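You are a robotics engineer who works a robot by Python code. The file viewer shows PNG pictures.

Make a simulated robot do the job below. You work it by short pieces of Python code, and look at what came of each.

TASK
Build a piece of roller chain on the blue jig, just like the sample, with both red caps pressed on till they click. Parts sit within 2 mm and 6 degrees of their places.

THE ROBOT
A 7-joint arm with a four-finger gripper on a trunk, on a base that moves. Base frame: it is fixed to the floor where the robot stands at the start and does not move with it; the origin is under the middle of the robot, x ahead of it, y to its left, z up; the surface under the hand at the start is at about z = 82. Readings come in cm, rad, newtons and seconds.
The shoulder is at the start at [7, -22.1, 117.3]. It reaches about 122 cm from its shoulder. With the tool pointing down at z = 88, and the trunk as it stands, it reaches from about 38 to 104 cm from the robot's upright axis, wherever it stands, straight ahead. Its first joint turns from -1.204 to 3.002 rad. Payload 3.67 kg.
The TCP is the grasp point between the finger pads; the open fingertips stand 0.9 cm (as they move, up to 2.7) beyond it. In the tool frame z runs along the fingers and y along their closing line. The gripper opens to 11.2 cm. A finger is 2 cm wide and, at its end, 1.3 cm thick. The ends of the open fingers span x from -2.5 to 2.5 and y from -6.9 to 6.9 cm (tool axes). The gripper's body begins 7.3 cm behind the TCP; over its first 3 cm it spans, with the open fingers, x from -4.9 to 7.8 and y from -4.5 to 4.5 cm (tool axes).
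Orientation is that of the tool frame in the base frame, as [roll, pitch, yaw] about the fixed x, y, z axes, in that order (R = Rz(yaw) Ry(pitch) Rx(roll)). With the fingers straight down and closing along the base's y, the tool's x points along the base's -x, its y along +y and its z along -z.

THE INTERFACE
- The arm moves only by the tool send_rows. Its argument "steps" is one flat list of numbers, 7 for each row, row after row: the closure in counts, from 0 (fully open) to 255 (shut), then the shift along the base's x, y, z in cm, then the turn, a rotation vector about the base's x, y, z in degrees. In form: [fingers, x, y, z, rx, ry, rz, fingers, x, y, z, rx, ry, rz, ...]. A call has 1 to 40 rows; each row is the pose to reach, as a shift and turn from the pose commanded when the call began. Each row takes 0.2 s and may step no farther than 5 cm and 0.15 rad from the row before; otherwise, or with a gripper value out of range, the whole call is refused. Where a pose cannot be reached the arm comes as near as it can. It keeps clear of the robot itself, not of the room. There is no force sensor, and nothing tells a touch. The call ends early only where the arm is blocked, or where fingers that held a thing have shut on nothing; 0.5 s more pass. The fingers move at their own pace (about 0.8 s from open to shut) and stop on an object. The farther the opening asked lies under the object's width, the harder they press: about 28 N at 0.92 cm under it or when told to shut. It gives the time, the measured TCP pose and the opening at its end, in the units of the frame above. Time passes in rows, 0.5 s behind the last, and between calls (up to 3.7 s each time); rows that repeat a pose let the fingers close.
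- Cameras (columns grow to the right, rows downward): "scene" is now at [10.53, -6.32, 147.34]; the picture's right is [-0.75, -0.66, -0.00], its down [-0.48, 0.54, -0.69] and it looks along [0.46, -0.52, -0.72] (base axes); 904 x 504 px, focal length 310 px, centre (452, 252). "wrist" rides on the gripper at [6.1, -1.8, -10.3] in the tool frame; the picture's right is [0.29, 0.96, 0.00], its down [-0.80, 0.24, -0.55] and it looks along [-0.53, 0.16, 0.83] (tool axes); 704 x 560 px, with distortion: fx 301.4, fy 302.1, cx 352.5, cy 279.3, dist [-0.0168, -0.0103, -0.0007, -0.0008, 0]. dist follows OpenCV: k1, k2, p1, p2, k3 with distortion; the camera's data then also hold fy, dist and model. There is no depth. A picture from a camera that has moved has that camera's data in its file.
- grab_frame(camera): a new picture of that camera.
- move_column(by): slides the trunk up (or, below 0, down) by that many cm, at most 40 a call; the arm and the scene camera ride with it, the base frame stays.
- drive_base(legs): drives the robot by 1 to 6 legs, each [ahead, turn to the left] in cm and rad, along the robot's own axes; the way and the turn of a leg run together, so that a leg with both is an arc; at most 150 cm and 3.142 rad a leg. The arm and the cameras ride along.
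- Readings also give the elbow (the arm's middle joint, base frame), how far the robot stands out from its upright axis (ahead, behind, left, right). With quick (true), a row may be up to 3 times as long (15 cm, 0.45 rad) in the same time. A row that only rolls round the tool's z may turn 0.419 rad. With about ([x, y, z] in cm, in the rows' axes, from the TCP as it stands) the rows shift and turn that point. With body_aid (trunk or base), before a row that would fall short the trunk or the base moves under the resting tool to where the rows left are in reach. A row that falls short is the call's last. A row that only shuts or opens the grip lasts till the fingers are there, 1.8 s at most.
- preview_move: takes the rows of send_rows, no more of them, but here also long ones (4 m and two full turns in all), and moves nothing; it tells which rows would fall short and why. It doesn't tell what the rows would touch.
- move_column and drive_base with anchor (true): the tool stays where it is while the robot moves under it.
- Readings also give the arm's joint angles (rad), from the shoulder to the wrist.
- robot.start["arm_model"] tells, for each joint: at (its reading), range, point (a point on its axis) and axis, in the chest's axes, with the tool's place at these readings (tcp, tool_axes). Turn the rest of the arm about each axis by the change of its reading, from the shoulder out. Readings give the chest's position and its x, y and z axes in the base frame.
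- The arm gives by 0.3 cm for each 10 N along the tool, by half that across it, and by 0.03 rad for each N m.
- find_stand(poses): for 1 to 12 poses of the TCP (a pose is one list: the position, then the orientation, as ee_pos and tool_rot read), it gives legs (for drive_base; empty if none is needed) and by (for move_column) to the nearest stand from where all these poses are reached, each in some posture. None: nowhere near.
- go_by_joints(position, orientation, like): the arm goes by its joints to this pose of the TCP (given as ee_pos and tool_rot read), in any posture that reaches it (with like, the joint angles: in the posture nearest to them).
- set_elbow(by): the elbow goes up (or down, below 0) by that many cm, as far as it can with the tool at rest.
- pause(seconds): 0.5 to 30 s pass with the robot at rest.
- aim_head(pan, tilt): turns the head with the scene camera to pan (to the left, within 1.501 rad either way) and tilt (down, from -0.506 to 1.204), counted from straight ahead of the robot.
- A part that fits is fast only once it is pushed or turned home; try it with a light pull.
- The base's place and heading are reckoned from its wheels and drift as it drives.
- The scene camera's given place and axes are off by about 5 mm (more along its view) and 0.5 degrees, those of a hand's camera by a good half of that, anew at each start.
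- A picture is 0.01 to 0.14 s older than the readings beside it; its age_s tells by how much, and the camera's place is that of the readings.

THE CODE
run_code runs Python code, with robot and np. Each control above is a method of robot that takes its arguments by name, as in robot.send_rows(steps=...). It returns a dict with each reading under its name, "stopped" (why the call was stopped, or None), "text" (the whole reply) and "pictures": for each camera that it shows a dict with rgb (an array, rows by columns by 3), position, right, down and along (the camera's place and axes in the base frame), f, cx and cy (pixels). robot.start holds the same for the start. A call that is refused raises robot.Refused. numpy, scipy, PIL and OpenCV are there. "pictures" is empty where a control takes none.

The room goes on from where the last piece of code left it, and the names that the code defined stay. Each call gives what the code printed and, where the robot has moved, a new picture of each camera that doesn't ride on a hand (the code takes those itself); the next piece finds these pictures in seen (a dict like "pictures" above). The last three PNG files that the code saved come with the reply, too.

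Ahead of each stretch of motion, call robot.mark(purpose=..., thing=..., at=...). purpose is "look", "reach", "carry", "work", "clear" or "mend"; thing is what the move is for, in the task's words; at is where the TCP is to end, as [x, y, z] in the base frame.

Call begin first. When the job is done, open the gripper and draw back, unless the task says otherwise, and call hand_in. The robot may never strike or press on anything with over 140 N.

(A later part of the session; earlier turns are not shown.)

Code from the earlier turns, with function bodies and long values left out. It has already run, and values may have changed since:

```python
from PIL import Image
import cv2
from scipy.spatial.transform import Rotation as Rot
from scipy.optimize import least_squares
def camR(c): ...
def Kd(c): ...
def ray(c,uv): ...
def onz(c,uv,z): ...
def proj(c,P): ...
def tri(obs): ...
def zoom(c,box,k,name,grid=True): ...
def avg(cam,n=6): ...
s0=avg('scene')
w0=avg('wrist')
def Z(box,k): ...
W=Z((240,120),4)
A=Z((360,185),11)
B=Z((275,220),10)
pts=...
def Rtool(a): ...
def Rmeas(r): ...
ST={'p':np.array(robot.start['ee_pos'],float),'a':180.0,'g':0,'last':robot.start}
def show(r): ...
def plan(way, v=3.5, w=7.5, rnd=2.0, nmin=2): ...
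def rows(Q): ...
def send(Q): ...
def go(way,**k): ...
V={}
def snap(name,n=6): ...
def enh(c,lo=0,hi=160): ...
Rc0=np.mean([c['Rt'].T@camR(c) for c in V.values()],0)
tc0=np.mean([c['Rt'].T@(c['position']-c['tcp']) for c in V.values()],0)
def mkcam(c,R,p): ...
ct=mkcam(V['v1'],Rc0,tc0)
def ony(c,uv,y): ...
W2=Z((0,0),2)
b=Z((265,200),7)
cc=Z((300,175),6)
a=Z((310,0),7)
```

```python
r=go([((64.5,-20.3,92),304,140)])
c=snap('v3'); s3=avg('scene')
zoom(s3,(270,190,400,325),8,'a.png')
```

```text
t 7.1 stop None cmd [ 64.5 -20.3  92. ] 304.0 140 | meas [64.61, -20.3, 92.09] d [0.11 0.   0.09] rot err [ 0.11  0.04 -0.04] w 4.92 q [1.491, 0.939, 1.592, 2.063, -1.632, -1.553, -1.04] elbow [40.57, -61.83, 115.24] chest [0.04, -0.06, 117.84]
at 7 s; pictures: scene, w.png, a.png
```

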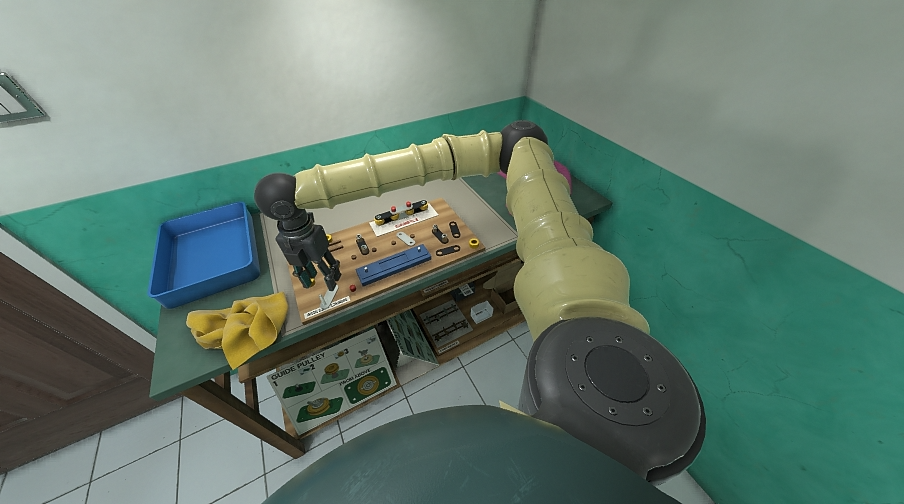

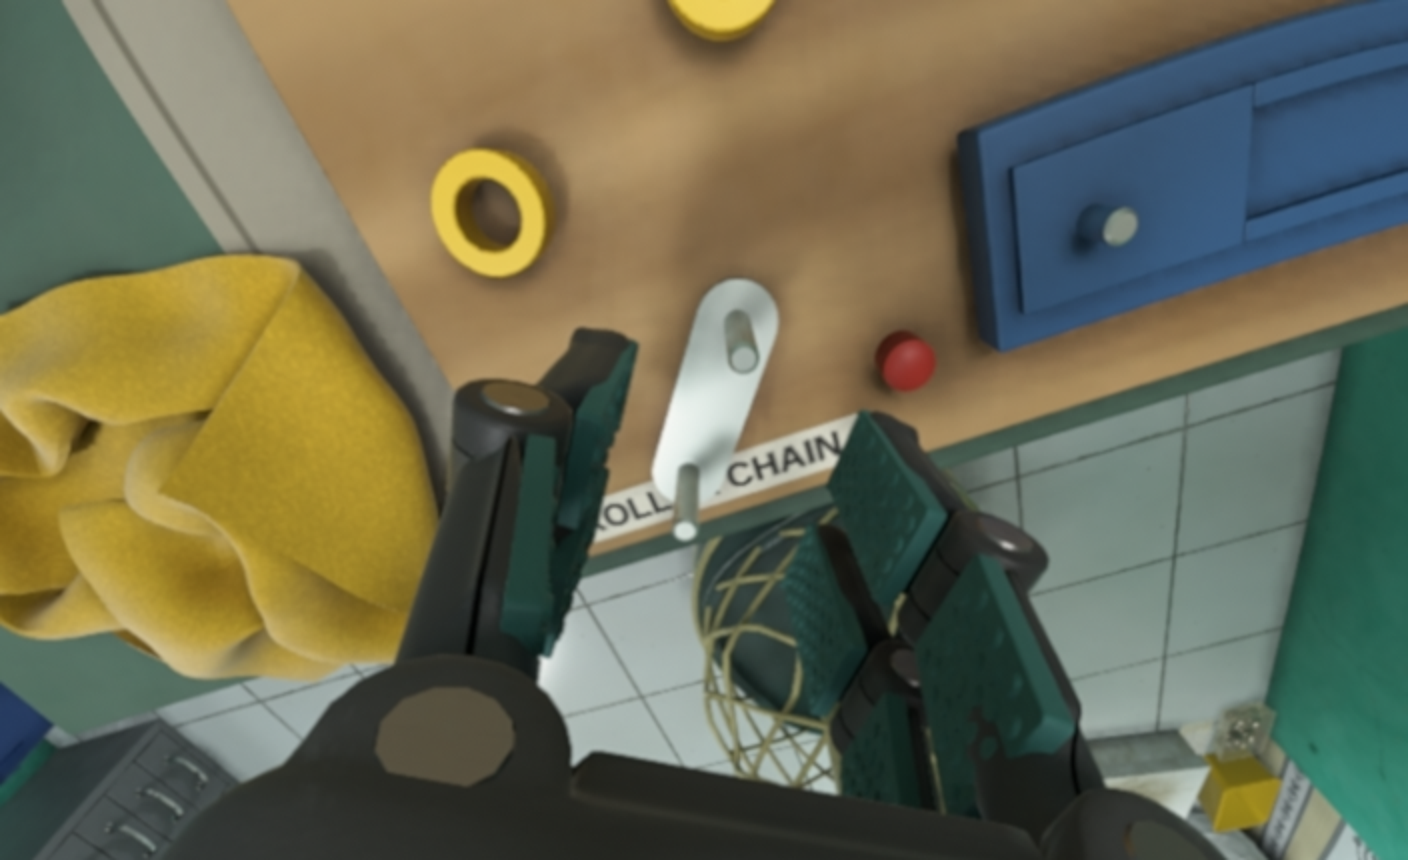

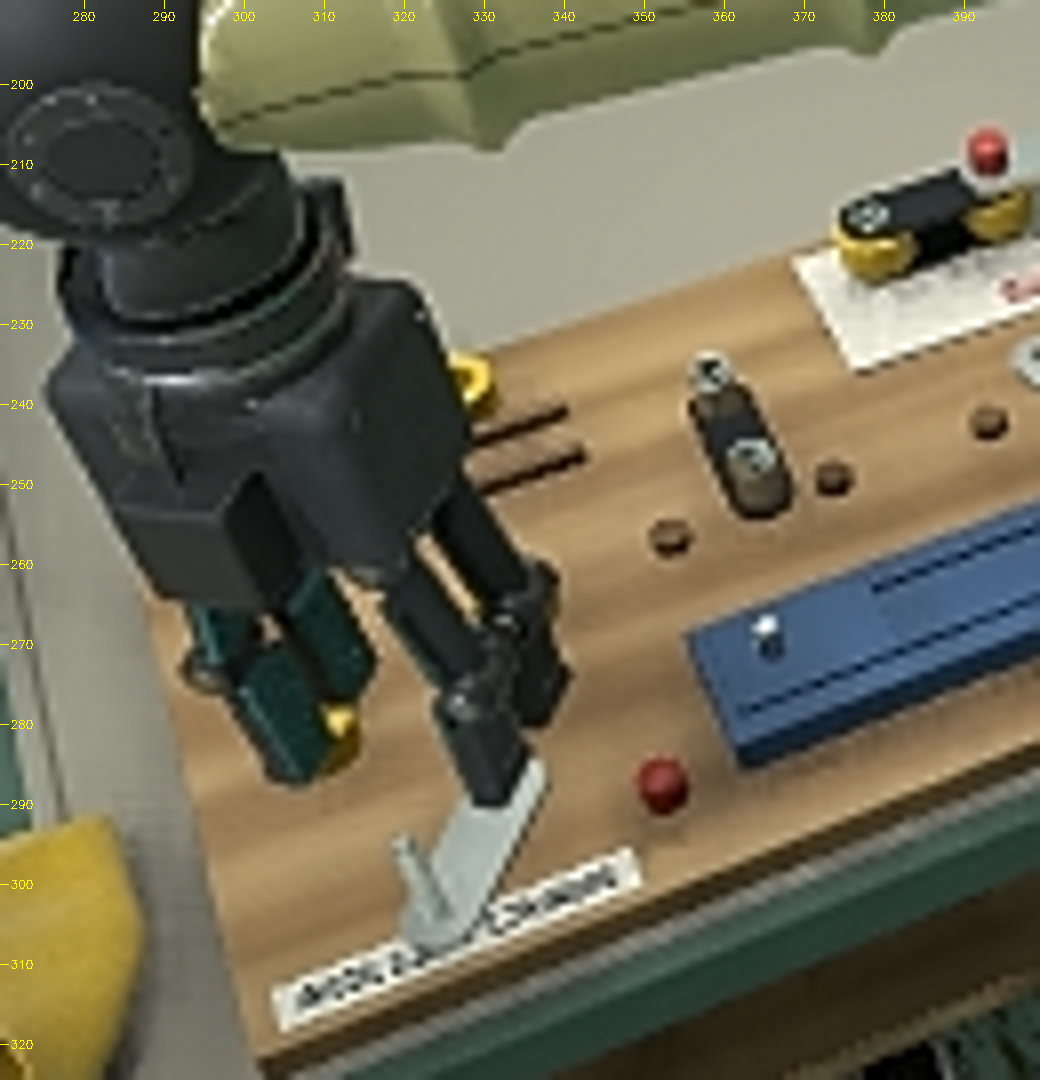

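```python
zoom(enh(V['v3'],10,160),(470,10,680,190),6,'a.png')
zoom(V['v3'],(290,125,480,300),7,'b.png')
zoom(V['v1'],(190,0,390,180),6,'c.png')
```

```text
at 7 s; pictures: a.png, b.png, c.png
```

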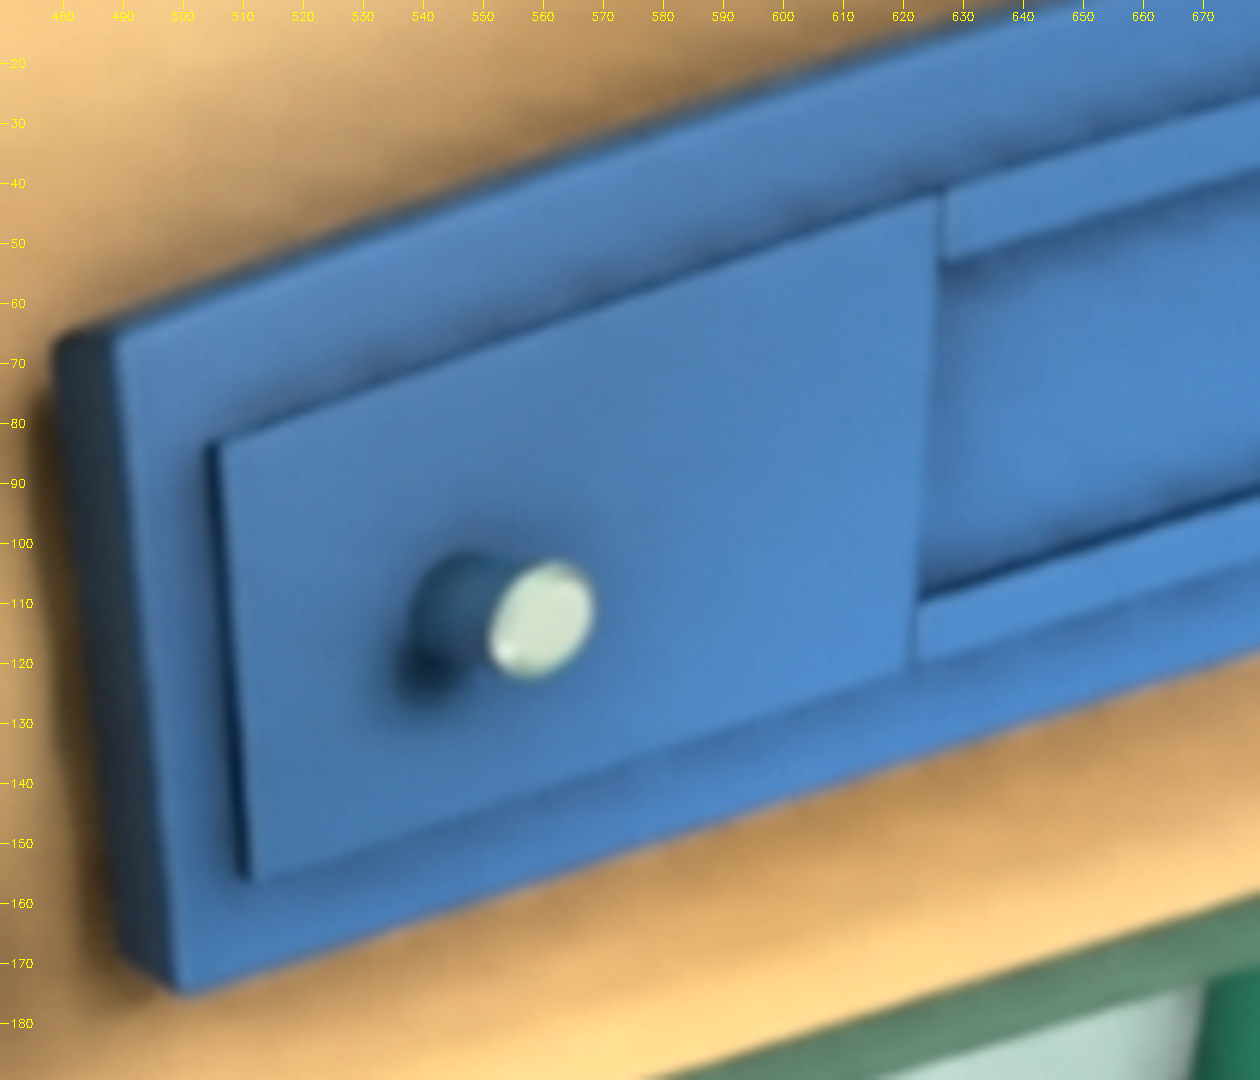

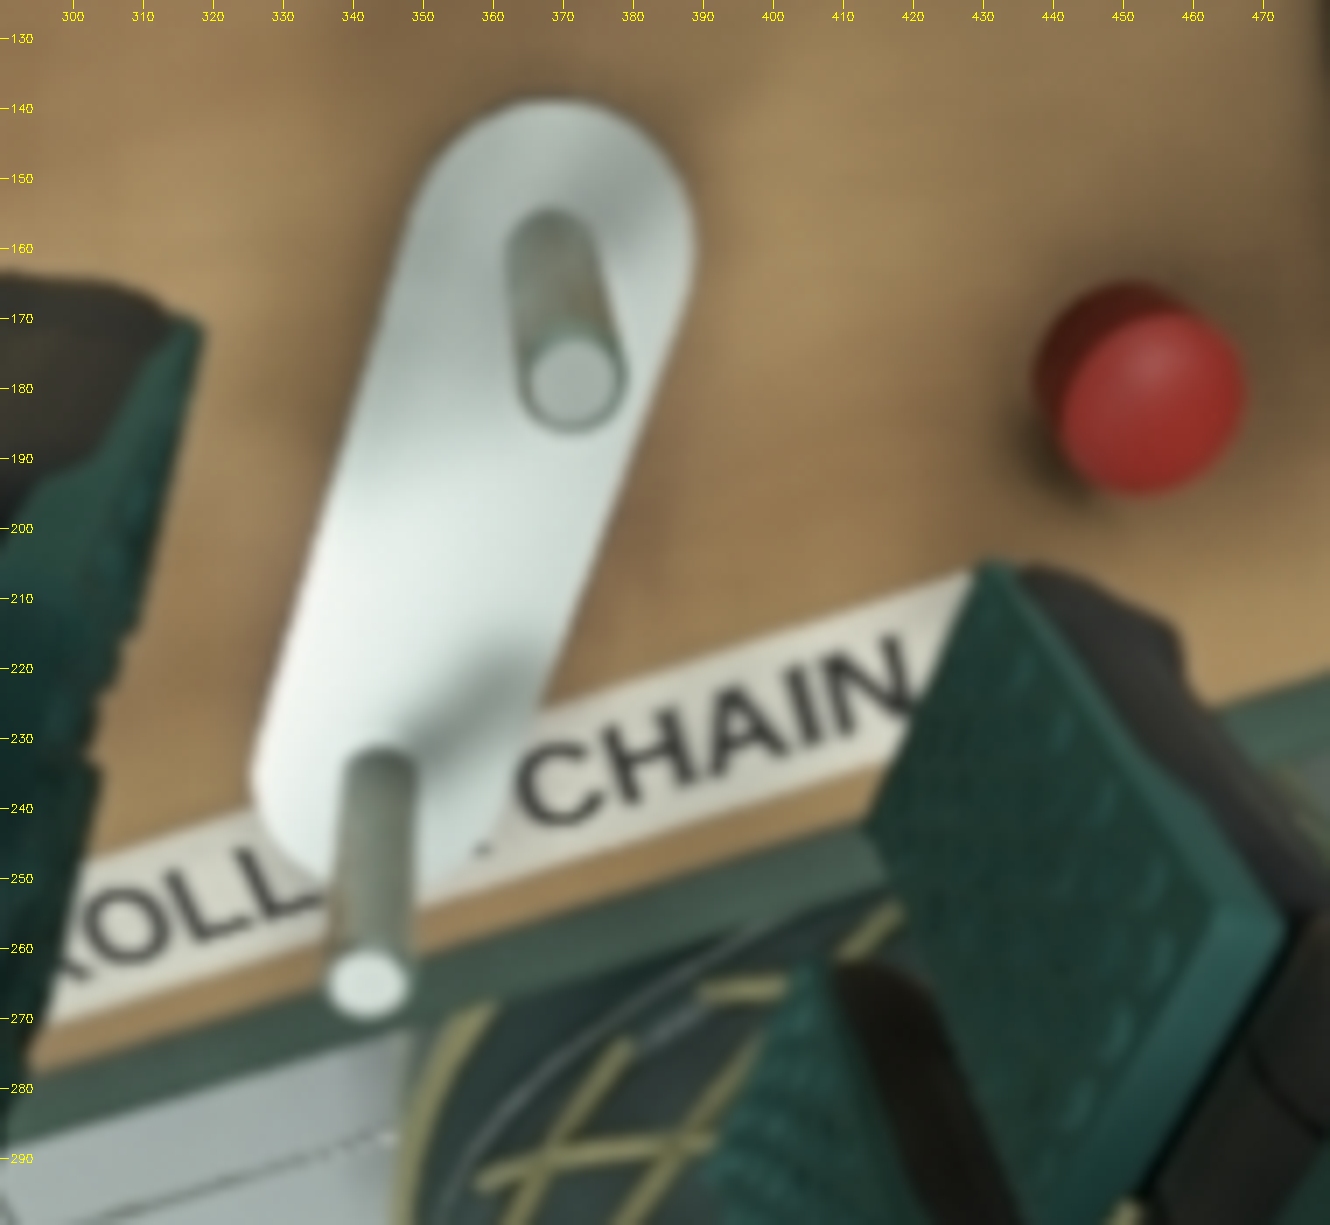

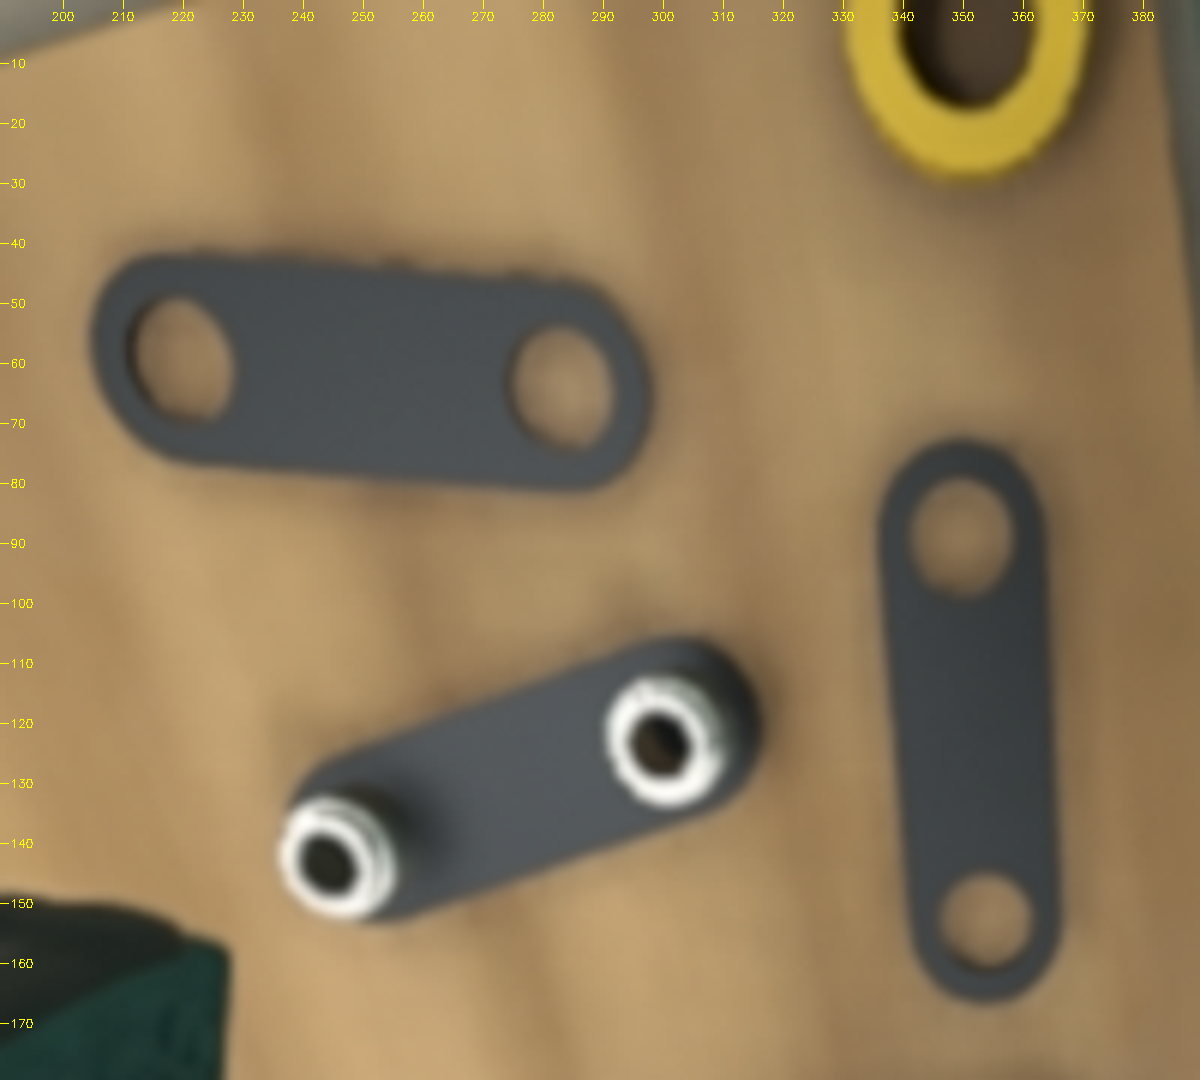

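```python
a2=Z((310,0),7);b2=Z((265,200),7);c1=Z((300,175),6);a3=Z((470,10),6);b3=Z((290,125),7);d1=Z((190,0),6)
OBS={'v0':{k:v[0] for k,v in pts.items()},'s0':{k:v[1] for k,v in pts.items()}}
OBS['s0'].update(capN=B(770,655),pin1=B(536,578),pin2=B(443,742),rollM=B(580,418),rollL=B(323,590),jig3=B(800,484),jig4=B(866,622),lab1=B(730,748),lab2=B(749,797),dw1=A(573,545),dw2=A(366,619))
OBS['v0'].update(dw1=W(512,588),dw2=W(618,657))
OBS['v1']=dict(ipA1=d1(962,538),ipA2=d1(986,924),ipB1=d1(559,388),ipB2=d1(180,360),blA1=d1(660,745),blA2=d1(329,865),op1=W2(586.5,450.5),op2=W2(510,491),
 pegR=c1(292,299),pegL=c1(451,983),capN=c1(584,1046),rollM=c1(167,1179),jig1=c1(98,154),jig2=c1(434,83),jig3=c1(340,1018),jig4=c1(591,984),pin1=c1(507,1290),lab1=c1(645,1046),lab2=c1(716,1038),
 card1=W2(327,210),card2=W2(509,594),bc2=W2(98,126),dw1=W2(531,434),dw2=W2(569,531),blkR2=c1(381,141),blkR1=c1(163,186),pkL1=c1(352,808),pkL2=c1(479,788),blkR3=c1(246,482),blkR4=c1(435,446))
OBS['v2']=dict(pegR=a2(640,268),pegL=b2(371,645),capN=b2(480,877),jig2=a2(1092,66),jig3=b2(101,642),jig4=b2(563,764),pin1=b2(166,1238),lab1=b2(546,926),lab2=b2(661,953),card2=W2(275,234),dw2=W2(450,164),
 blkR2=a2(942,94),blkR3=a2(219,767),blkR4=a2(635,921),blkL3=b2(309,216),blkL4=b2(650,319),pkL1=b2(359,231),pkL2=b2(604,302))
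OBS['v3']=dict(pegL=a3(542,619),capN=b3(1152,403),jig3=a3(116,343),jig4=a3(181,998),pin1=b3(573,383),pin2=b3(367,985),rollL=W2(489,214),blkL3=a3(938,194),blkL4=a3(911,664),rollL_=W2(489,214))
del OBS['v3']['rollL_']
fa=Z((130,140),6);fb=Z((440,230),6)
FT=[((2.5,-1),fa(589,110)),((.5,-1),fa(572,415)),((-.5,-1),fa(558,560)),((-2.5,-1),fa(543,795)),((2.5,1),fb(408,66)),((.5,1),fb(268,287)),((-.5,1),fb(197,400)),((-2.5,1),fb(84,579))]
def rv(v): return Rot.from_rotvec(v,degrees=True).as_matrix()
u,_,vt=np.linalg.svd(Rc0);Rc0=u@vt
def toolpose(c):  # tool pose as implied by the camera's given pose
    Rt=camR(c)@Rc0.T; return Rt,c['position']-Rt@tc0
def wcam(c,he,dv=np.zeros(6)):
    Rt,p=toolpose(c); Rt=rv(dv[3:])@Rt; p=p+dv[:3]
    return mkcam(c,Rt@rv(he[3:])@Rc0,p+Rt@(tc0+he[:3]))
def BA(useF=True,verbose=True):
    names=sorted({k for o in OBS.values() for k in o if sum(k in oo for oo in OBS.values())>1}); vs=[v for v in OBS if v!='s0']
    X0=np.array([tri([((s0 if v=='s0' else V[v]),np.array(o[k])) for v,o in OBS.items() if k in o])[0] for k in names])
    def un(x):
        he=x[:6];sc=x[6:12];dv=x[12:12+6*len(vs)].reshape(-1,6);X=x[12+6*len(vs):].reshape(-1,3)
        C={v:wcam(V[v],he,dv[i]) for i,v in enumerate(vs)};C['s0']=mkcam(s0,rv(sc[3:])@camR(s0),s0['position']+sc[:3])
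        return he,sc,dv,dict(zip(names,X)),C
    def f(x):
        he,sc,dv,X,C=un(x);o=[he/np.r_[.3,.3,.4,.3,.3,.3],sc/np.r_[.7,.7,.7,.5,.5,.5],(dv/np.r_[.04,.04,.04,.08,.08,.08]).ravel()]
        for v,ob in OBS.items():
            ks=[k for k in ob if k in X];o.append(((proj(C[v],[X[k] for k in ks])-np.array([ob[k] for k in ks]))/.35).ravel())
        if useF:
            ct=mkcam(V['v1'],rv(he[3:])@Rc0,tc0+he[:3]);o.append(((proj(ct,[(a[0],a[1]*5.615,.9) for a,b in FT])-np.array([b for a,b in FT]))/1.5).ravel())
        return np.concatenate(o)
    s=least_squares(f,np.r_[np.zeros(12+6*len(vs)),X0.ravel()],loss='soft_l1',f_scale=1.5)
    he,sc,dv,X,C=un(s.x); sd=np.sqrt(np.diag(np.linalg.inv(s.jac.T@s.jac)))
    print('he',he.round(3),'sd',sd[:6].round(3),'sc',sc.round(2),'rms',np.sqrt(np.mean(s.fun**2)));print(dv.round(3))
    if useF: print('finger res',(s.fun[-16:]*1.5).round(1))
    if verbose:
        for k in names: print(k,X[k].round(2),{v:tuple(float(q) for q in (proj(C[v],X[k])-ob[k]).round(1)) for v,ob in OBS.items() if k in ob})
    return he,sc,X,C
_=BA(False,False)
HE,SC,X,C=BA(True)
```

```text
he [-0.041  0.049 -0.069  0.054 -0.19   0.397] sd [0.14  0.151 0.363 0.149 0.157 0.264] sc [-0.09 -0.18 -0.17  0.33  0.   -0.08] rms 0.5247303682982143
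[[ 0.024 -0.006 -0.009 -0.017 -0.016 -0.011]
 [-0.008  0.025  0.018  0.051 -0.007  0.004]
 [-0.023 -0.07  -0.018 -0.055 -0.004  0.036]
 [ 0.008  0.032  0.01   0.004  0.005 -0.054]]
he [-0.011 -0.236  0.006 -0.087 -0.34   0.254] sd [0.041 0.039 0.049 0.121 0.121 0.122] sc [-0.33 -0.14  0.03  0.43 -0.06 -0.  ] rms 0.5369811270637277
[[ 0.039 -0.006 -0.004 -0.007 -0.035 -0.019]
 [-0.018  0.028  0.02   0.053 -0.     0.005]
 [-0.055 -0.047 -0.022 -0.053  0.005  0.038]
 [ 0.028  0.019  0.006  0.003 -0.006 -0.031]]
finger res [-0.  -0.7 -0.6  0.8  0.3 -0.5  0.3  0.4  0.6 -0.9 -1.   1.2 -0.3 -0.4
 -1.4  0.6]
bc1 [ 45.72 -60.3   82.98] {'v0': (0.0, 0.0), 's0': (0.0, 0.0)}
bc2 [ 72.01 -69.58  83.21] {'v0': (0.3, 0.1), 's0': (-0.3, 0.4), 'v1': (-0.1, -0.1)}
blA1 [ 56.51 -54.32  85.44] {'v0': (0.0, -0.0), 's0': (-0.0, -0.0), 'v1': (-0.0, -0.0)}
blA2 [ 61.46 -55.57  85.45] {'v0': (0.2, 0.1), 's0': (-0.1, 0.1), 'v1': (-0.1, -0.1)}
blB1 [ 70.46 -35.76  85.62] {'v0': (0.0, -0.1), 's0': (-0.1, -0.1)}
blB2 [ 75.33 -37.55  85.56] {'v0': (0.0, -0.0), 's0': (-0.0, -0.0)}
blkL3 [ 63.01 -34.89  85.35] {'v2': (-0.2, -0.1), 'v3': (0.0, 0.1)}
blkL4 [ 59.7  -33.71  85.4 ] {'v2': (-0.2, -0.1), 'v3': (0.0, 0.1)}
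blkR2 [ 55.26 -46.11  85.24] {'v1': (-0.4, -0.1), 'v2': (0.1, 0.1)}
blkR3 [ 60.45 -42.07  85.22] {'v1': (-0.8, -0.1), 'v2': (0.2, 0.1)}
blkR4 [ 57.12 -40.9   85.29] {'v1': (0.5, 0.1), 'v2': (-0.2, -0.1)}
capF [ 87.31 -21.61  84.46] {'v0': (0.0, -0.0), 's0': (-0.0, -0.0)}
capN [ 61.96 -25.44  84.52] {'s0': (-0.1, 0.1), 'v1': (-0.0, 0.1), 'v2': (-0.0, -0.1), 'v3': (0.0, 0.0)}
card1 [ 65.97 -61.74  83.66] {'v0': (0.0, -0.4), 's0': (0.2, -0.1), 'v1': (-0.1, 0.2)}
card2 [ 72.95 -42.    83.79] {'v0': (0.0, -0.4), 's0': (-0.2, -0.3), 'v1': (0.6, -0.3), 'v2': (-0.3, 0.1)}
dw1 [ 65.08 -49.23  83.75] {'v0': (-0.2, 0.1), 's0': (-0.1, -0.0), 'v1': (0.1, 0.0)}
dw2 [ 67.15 -43.57  83.67] {'v0': (-0.0, -0.1), 's0': (-0.1, 0.1), 'v1': (-0.0, 0.1), 'v2': (0.0, -0.1)}
ipA1 [ 51.71 -54.18  83.49] {'v0': (0.1, -0.1), 's0': (0.3, -0.0), 'v1': (-0.1, 0.0)}
ipA2 [ 54.08 -49.65  83.51] {'v0': (0.2, 0.0), 's0': (-0.2, -0.0), 'v1': (-0.0, -0.1)}
ipB1 [ 55.42 -58.51  83.44] {'v0': (-0.4, 0.1), 's0': (0.0, -0.0), 'v1': (0.2, 0.1)}
ipB2 [ 59.53 -61.46  83.6 ] {'v0': (-0.1, 0.1), 's0': (0.1, -0.0), 'v1': (0.1, 0.0)}
jig1 [ 59.29 -48.11  84.71] {'v0': (-0.6, 1.0), 's0': (0.1, 0.3), 'v1': (0.4, -0.1)}
jig2 [ 54.11 -46.32  84.78] {'v0': (-0.2, 0.6), 's0': (0.2, 0.1), 'v1': (0.0, -0.2), 'v2': (0.1, 0.1)}
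jig3 [ 65.96 -29.45  84.9 ] {'s0': (0.1, -0.5), 'v1': (0.3, -0.1), 'v2': (0.8, 0.3), 'v3': (-0.1, -0.4)}
jig4 [ 60.81 -27.6   84.96] {'s0': (-0.4, -0.3), 'v1': (-0.3, -0.2), 'v2': (0.1, -0.0), 'v3': (-0.0, 0.1)}
lab1 [ 61.24 -23.38  83.29] {'s0': (0.0, 0.1), 'v1': (-0.2, 0.4), 'v2': (0.1, -0.1)}
lab2 [ 59.68 -22.81  83.28] {'s0': (-0.1, 0.0), 'v1': (-0.2, 0.0), 'v2': (0.2, 0.0)}
op1 [ 63.2  -47.    83.79] {'v0': (-0.1, -0.2), 's0': (0.0, -0.0), 'v1': (-0.0, 0.2)}
op2 [ 68.18 -47.35  83.88] {'v0': (0.2, -0.0), 's0': (0.2, 0.1), 'v1': (-0.2, 0.0)}
pegL [ 62.64 -30.7   86.7 ] {'v0': (0.1, 0.2), 's0': (0.0, -0.0), 'v1': (-0.0, 0.2), 'v2': (0.1, -0.2), 'v3': (-0.0, 0.0)}
pegR [ 57.5  -45.05  86.66] {'v0': (0.2, -0.1), 's0': (0.0, -0.1), 'v1': (0.1, 0.0), 'v2': (-0.1, -0.1)}
pin1 [ 65.91 -22.16  87.41] {'s0': (0.1, 0.2), 'v1': (0.3, -0.0), 'v2': (-0.1, 0.1), 'v3': (0.0, -0.1)}
pin2 [ 63.15 -17.9   87.52] {'s0': (0.2, -0.0), 'v3': (-0.0, 0.0)}
pkL1 [ 62.54 -34.69  85.29] {'v1': (0.3, 0.1), 'v2': (-0.1, -0.1)}
pkL2 [ 60.15 -33.85  85.3 ] {'v1': (0.0, 0.0), 'v2': (-0.0, -0.0)}
rollF [ 82.71 -31.18  84.76] {'v0': (0.0, -0.0), 's0': (-0.0, -0.0)}
rollL [ 72.29 -19.03  84.71] {'s0': (0.1, -0.0), 'v3': (-0.0, 0.0)}
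rollM [ 72.4  -26.83  84.75] {'s0': (0.1, 0.1), 'v1': (-0.0, 0.0)}
rollR [ 48.82 -58.7   84.69] {'v0': (0.0, 0.1), 's0': (0.1, 0.0)}
sb1 [ 71.78 -60.77  86.27] {'v0': (0.0, -0.0), 's0': (-0.0, -0.0)}
sb2 [ 76.89 -46.4   86.31] {'v0': (-0.0, 0.0), 's0': (0.0, 0.0)}
scap1 [ 73.34 -55.94  88.07] {'v0': (0.0, -0.1), 's0': (-0.1, -0.1)}
scap2 [ 75.05 -51.18  88.03] {'v0': (0.0, -0.0), 's0': (-0.0, -0.0)}
at 7 s; pictures: none, as the robot has not moved
```

```python
from scipy.ndimage import map_coordinates, gaussian_filter1d
def tcam(): return mkcam(V['v1'],rv(HE[3:])@Rc0,tc0+HE[:3])
def fit_tip(obs,w):
    ct=tcam()
    s=least_squares(lambda x:(proj(ct,[(a[0],a[1]*x[1]+x[2],x[0]) for a,b in obs])-np.array([b for a,b in obs])).ravel(),[2.5,w/2,0]);print('tip z,halfw,y0',s.x.round(3),s.fun.round(1))
fit_tip([((2.5,-1),b3(207,322)),((2.5,1),b3(980,556)),((.5,1),b3(862,828)),((-.5,1),b3(797,960)),((-.5,-1),b3(102,768))],4.92)
fit_tip(FT,11.23)
def circ(cx,cy,z,r,a0=0,a1=360,n=36):
    t=np.radians(np.linspace(a0,a1,n,endpoint=(a1-a0)<360)); return np.c_[cx+r*np.cos(t),cy+r*np.sin(t),np.full(n,z)],np.c_[-np.sin(t),np.cos(t),np.zeros(n)]
def seg(p,q,n=20,m=.08):
    p=np.array(p,float);q=np.array(q,float);t=np.linspace(m,1-m,n)[:,None];return p+(q-p)*t,np.tile((q-p)/np.linalg.norm(q-p),(n,1))
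def cat(*cs): return np.concatenate([c[0] for c in cs]),np.concatenate([c[1] for c in cs])
def place(c,x,y,z,a):
    R=rv([0,0,a]);return c[0]@R.T+[x,y,z],c[1]@R.T
PT=5.08;H=PT/2
def stad(r,z=0): return cat(circ(H,0,z,r,-90,90,20),circ(-H,0,z,r,90,270,20),seg((H,r,z),(-H,r,z),20,0.02),seg((-H,-r,z),(H,-r,z),20,0.02))
def edges(c,cv,rng=3,thr=3):
    P,T=cv;uv=proj(c,P);t=proj(c,P+T*.01)-uv;t/=np.linalg.norm(t,axis=1)[:,None];n=np.c_[t[:,1],-t[:,0]]
    s=np.arange(-rng-1,rng+1.01,.25);img=c['rgb'].astype(float);pr=0
    for o in(-1,0,1):
        xy=uv[:,None]+n[:,None]*s[None,:,None]+t[:,None]*o*.7
        pr=pr+np.stack([map_coordinates(img[...,k],[xy[...,1],xy[...,0]],order=1,mode='nearest') for k in range(3)],-1)/3
    g=np.linalg.norm(gaussian_filter1d(pr,2.4,axis=1,order=1,mode='nearest'),axis=2)*4
    i=np.argmax(g[:,4:-4],1)+4;k=np.arange(len(i));a,b,d=g[k,i-1],g[k,i],g[k,i+1]
    off=s[i]+.25*np.clip((a-d)/(2*(a-2*b+d)-1e-9),-1,1)
    ok=(b>thr)&(b>=a)&(b>=d)&(uv[:,0]>3)&(uv[:,1]>3)&(uv[:,0]<img.shape[1]-4)&(uv[:,1]<img.shape[0]-4)
    return uv+n*off[:,None],n,ok
def efit(cams,model,x0,rngs=(4,2.5,1.5,1.5),prior=None,thr=3,mask=None):
    if isinstance(cams,dict): cams=[cams]
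    x=np.array(x0,float)
    for rg in rngs:
        E=[edges(c,model(x),rg,thr) for c in cams]
        if mask is not None: E=[(e,n,ok&mask(e)) for e,n,ok in E]
        def f(y):
            P=model(y)[0];o=[(((proj(c,P)-e)*n).sum(1))[ok] for c,(e,n,ok) in zip(cams,E)]
            if prior is not None:o.append((y-np.array(x0))/np.array(prior)*.3)
            return np.concatenate(o)
        s=least_squares(f,x,loss='cauchy',f_scale=.3*rg/1.5);x=s.x
    efit.info=(int(sum(e[2].sum() for e in E)),len(E[0][2])*len(E),round(float(np.median(np.abs(s.fun))),2))
    return x
def over(c,cvs,box,k,name='a.png',lo=0,hi=255):
    zoom(enh(c,lo,hi),box,k,name);a=np.array(Image.open(name))
    for j,cv in enumerate(cvs):
        for u in np.atleast_2d(proj(c,cv[0])):
            if np.abs(u).max()<5000: cv2.circle(a,(int(round((u[0]-box[0]+.5)*k)),int(round((u[1]-box[1]+.5)*k))),1,[(255,0,255),(0,255,0),(0,255,255),(255,0,0)][j%4],-1)
    Image.fromarray(a).save(name)
PL={}
for nm,k1,k2,vs,rh in[('ipA','ipA1','ipA2',['v0','v1','s0'],.75),('ipB','ipB1','ipB2',['v0','v1','s0'],.75),('op','op1','op2',['v0','v1','v2','s0'],.4)]:
    m=(X[k1]+X[k2])/2;d=X[k1]-X[k2]
    mod=lambda x:place(cat(stad(x[4]),circ(H,0,0,x[5]),circ(-H,0,0,x[5])),*x[:4])
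    x=efit([C[v] for v in vs],mod,[*m,np.degrees(np.arctan2(d[1],d[0])),1.2,rh],(2,1.5,1.5));PL[nm]=x;print(nm,x.round(3),efit.info)
mod=lambda x:place(stad(x[4]),*x[:4])
x=efit([C['v3'],C['s0']],mod,[64.53,-20.03,83.6,302.9,1.2]);print('pinplate',x.round(3),efit.info);PL['pin']=x
m2=lambda x:place(cat(circ(H,0,0,x[4]),circ(-H,0,0,x[4])),*x[:4])
y=efit([C['v3']],m2,[64.53,-20.03,87.45,302.9,.35],(2,1.5),prior=[1,1,.02,10,1]);print('pins',y.round(3),efit.info)
m3=lambda x:cat(circ(*x[:4]),circ(*x[:3],x[4]))
z=efit([C['v3'],C['s0']],m3,[*X['rollL'],1.5,.8]);print('rollL',z.round(3),efit.info)
m4=lambda x:circ(*x[:4])
z2=efit([C['v3'],C['v2']],m4,[*X['capN'],.75],(2,1.5));print('capN',z2.round(3),efit.info)
z3=efit([C['v3'],C['v2']],m4,[*X['pegL'],.37],(2,1.5));print('pegL',z3.round(3),efit.info)
over(C['v3'],[mod(x),m2(y),m3(z),m4(z2),m2([*x[:4],.36]),circ(*z2[:2],83.25,z2[3]),circ(*z[:2],83.25,z[3])],(205,60,480,280),5)
```

```text
tip z,halfw,y0 [ 2.554  2.485 -0.01 ] [-0.3  0.1  0.1  0.1 -0.7  0.5  0.6 -0.8  0.2  0.2]
tip z,halfw,y0 [0.919 5.633 0.014] [ 0.1 -0.9 -0.5  0.6  0.4 -0.7  0.4  0.2  1.1 -0.9 -0.5  1.1  0.2 -0.5
 -0.9  0.5]
ipA [  52.892  -51.922   83.584 -117.562    1.198    0.662] (455, 456, 0.18)
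ipB [ 57.414 -59.936  83.637 144.53    1.221   0.636] (446, 456, 0.17)
op [ 65.747 -47.125  83.713 176.369   1.221   0.386] (504, 608, 0.15)
pinplate [ 64.54  -20.031  83.811 303.051   1.215] (150, 160, 0.11)
pins [ 64.494 -20.018  87.457 302.794   0.315] (69, 72, 0.19)
rollL [ 72.258 -19.006  84.792   1.417   0.843] (132, 144, 0.11)
capN [ 61.936 -25.429  84.558   0.744] (72, 72, 0.12)
pegL [ 62.608 -30.675  86.711   0.351] (72, 72, 0.41)
at 7 s; pictures: a.png
```

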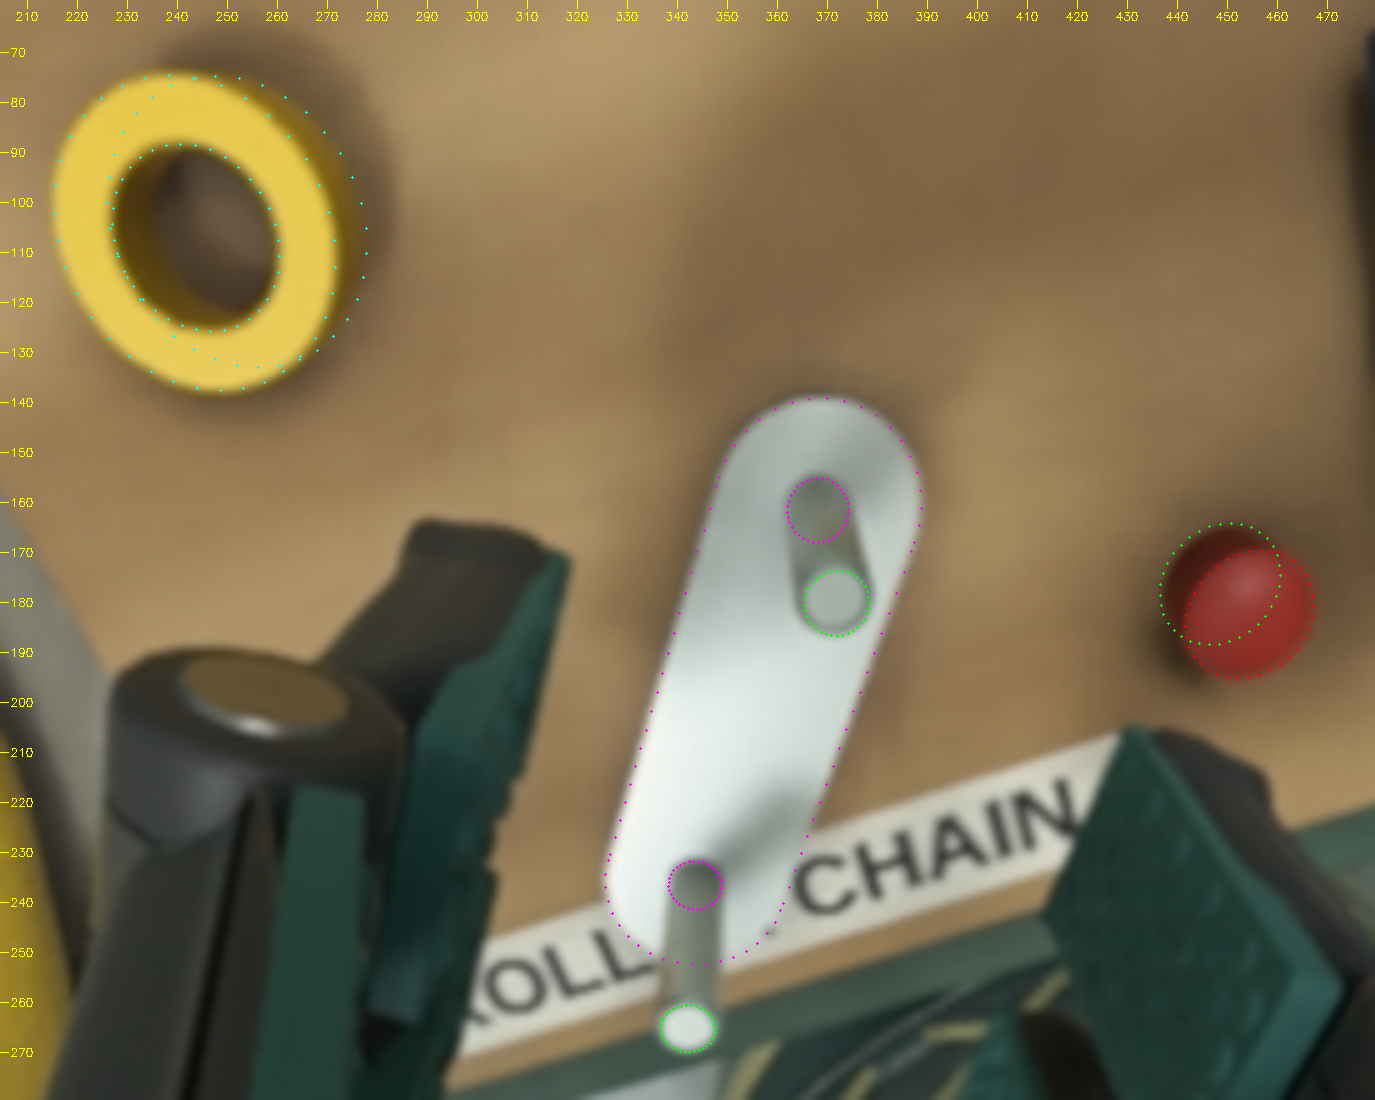

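```python
def azi(R): return np.degrees(np.arctan2(R[1,0],R[0,0]))%360
def rep(c):
    Rt,p=toolpose(c);print('cam-implied tcp',p.round(3),'minus cmd',(p-c['cmd'][0]).round(3),'rot err',Rot.from_matrix(Rt@Rtool(c['cmd'][1]).T).as_rotvec(degrees=True).round(2))
for c in V.values(): rep(c)
robot.mark(purpose='reach',thing='pin link (light plate with two pins)',at=[64.5,-20.03,86.15])
r=go([((64.5,-20.03,86.15),303,168)],v=2.5)
c=snap('v4');rep(c)
cw=wcam(c,HE)
x=efit(cw,mod,PL['pin'],prior=[1,1,1,10,.005]);print('pinplate',x.round(3),efit.info)
y=efit(cw,m2,[64.53,-20.03,87.45,302.9,.32],(4,2,1.5));print('pins',y.round(3),efit.info)
z2=efit(cw,m4,[61.936,-25.429,84.558,.744],prior=[1,1,.02,1]);print('capN',z2.round(3),efit.info)
over(cw,[mod(x),m2(y),m4(z2)],(280,140,580,380),4)
```

```text
cam-implied tcp [ 45.922 -57.193 117.312] minus cmd [-0.058  0.057  0.032] rot err [-0.01 -0.03  0.04]
cam-implied tcp [ 54.165 -49.219 103.001] minus cmd [ 0.165 -0.219  0.001] rot err [-0.16  0.06  0.01]
cam-implied tcp [ 59.705 -37.189  94.087] minus cmd [-0.095  0.011  0.087] rot err [ 0.26  0.03 -0.05]
cam-implied tcp [ 64.62  -20.327  92.108] minus cmd [ 0.12  -0.027  0.108] rot err [0.06 0.06 0.01]
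t 8.5 stop None cmd [ 64.5  -20.03  86.15] 303.0 168 | meas [64.56, -20.0, 86.32] d [0.06 0.03 0.17] rot err [ 0.08  0.3  -0.07] w 3.92 q [1.424, 0.923, 1.55, 2.044, -1.707, -1.491, -1.021] elbow [40.75, -61.41, 112.67] chest [0.06, -0.07, 117.89]
cam-implied tcp [ 64.749 -19.961  86.326] minus cmd [0.249 0.069 0.176] rot err [ 0.13  0.33 -0.1 ]
pinplate [ 64.597 -20.075  83.742 302.979   1.224] (74, 80, 0.12)
pins [ 64.616 -20.065  87.543 303.113   0.31 ] (69, 72, 0.32)
capN [ 61.97  -25.489  84.558   0.748] (36, 36, 0.05)
at 9 s; pictures: scene, w.png, a.png
```

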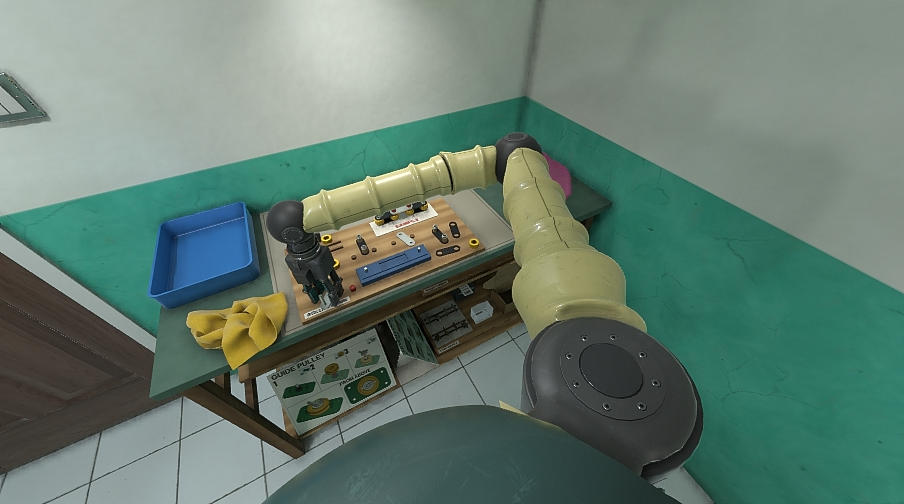

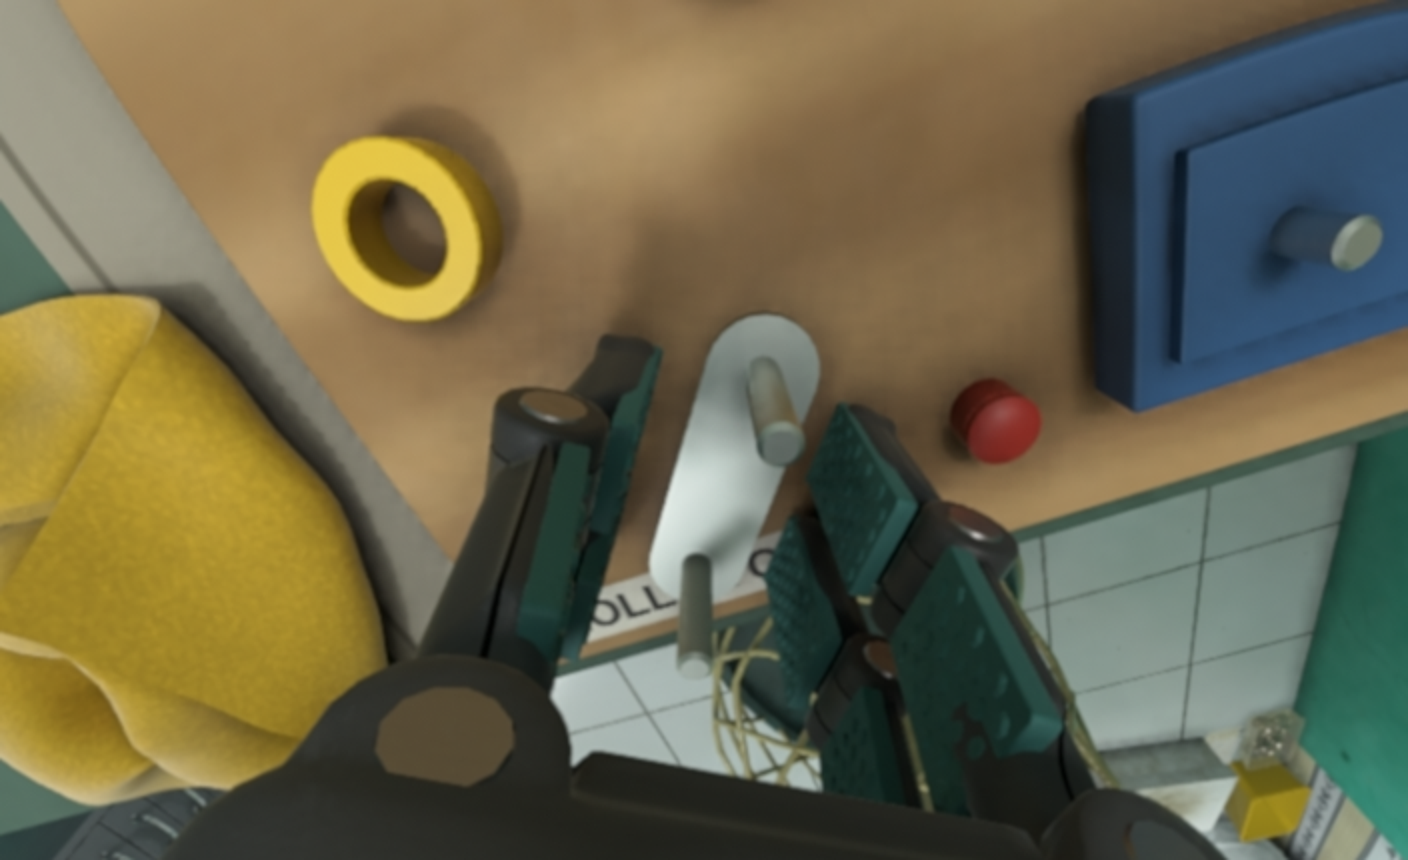

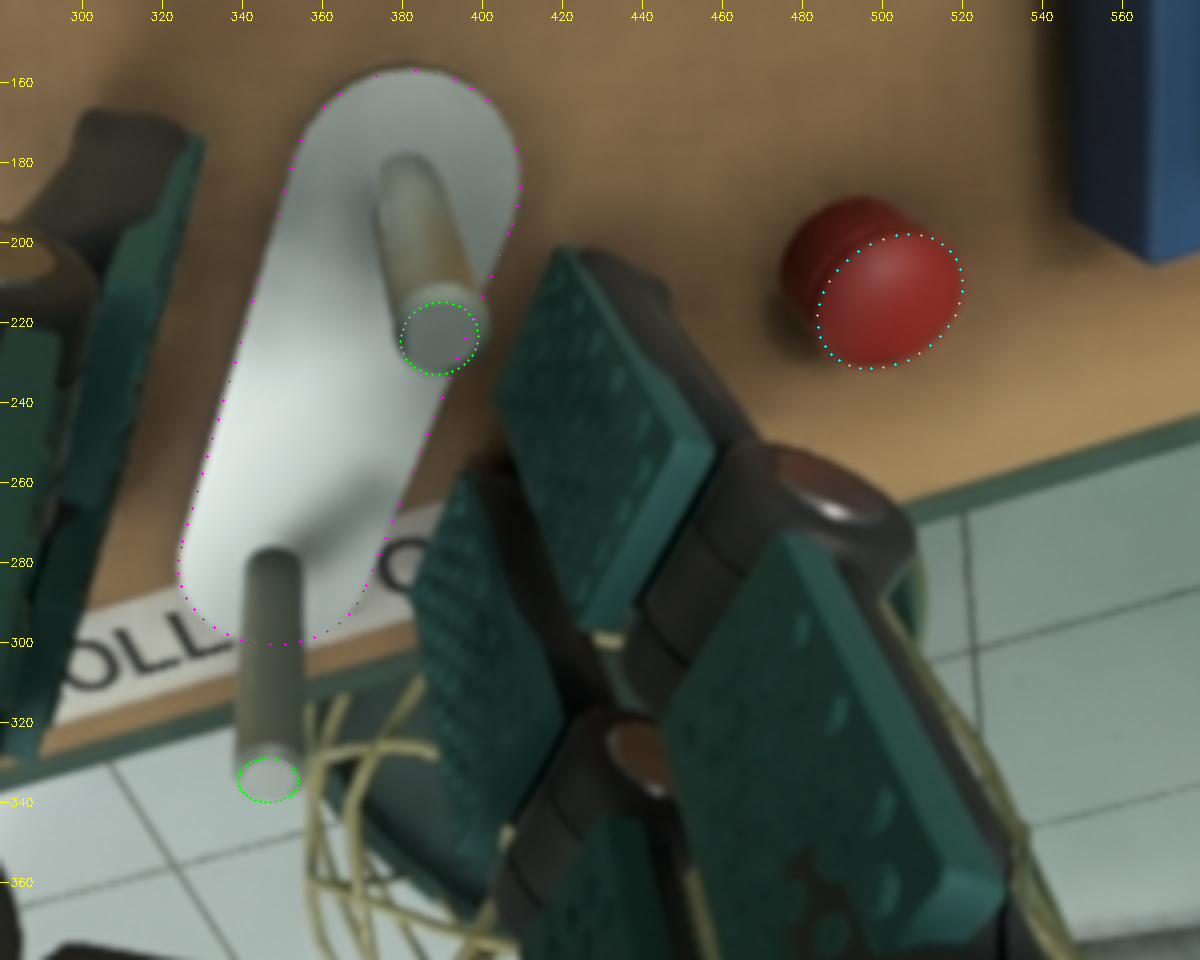

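```python
def P5(p,a=None,g=None): return [*p,ST['a'] if a is None else a,ST['g'] if g is None else g]
p=ST['p']+[-.14,-.1,-.26]
robot.mark(purpose='reach',thing='pin link (light plate with two pins)',at=p.tolist())
r=send([P5(p),P5(p,g=185),P5(p,g=205),P5(p,g=232)])
c=snap('v5');rep(c)
cw=wcam(c,HE)
x=efit(cw,mod,PL['pin'],prior=[1,1,1,10,.005]);print('pinplate',x.round(3),efit.info)
y=efit(cw,m2,[64.53,-20.03,87.5,302.9,.31],(4,2,1.5));print('pins',y.round(3),efit.info)
z2=efit(cw,m4,[61.936,-25.429,84.558,.744],prior=[1,1,.02,1]);print('capN',z2.round(3),efit.info)
over(cw,[mod(x),m2(y),m4(z2)],(280,140,580,380),4)
```

```text
t 10.3 stop None cmd [ 64.36 -20.13  85.89] 303.0 232 | meas [64.41, -20.12, 86.24] d [0.05 0.01 0.35] rot err [-0.07 -0.    0.11] w 2.43 q [1.426, 0.93, 1.546, 2.053, -1.712, -1.487, -1.019] elbow [40.66, -61.49, 112.8] chest [0.02, -0.05, 117.89]
cam-implied tcp [ 64.456 -20.02   86.219] minus cmd [0.096 0.11  0.329] rot err [-0.04 -0.08  0.  ]
pinplate [ 64.471 -20.087  83.711 303.144   1.212] (59, 80, 0.15)
pins [ 64.498 -20.098  87.385 302.801   0.389] (66, 72, 0.16)
capN [ 62.011 -25.397  84.558   0.742] (36, 36, 0.05)
at 10 s; pictures: scene, w.png, a.png
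```

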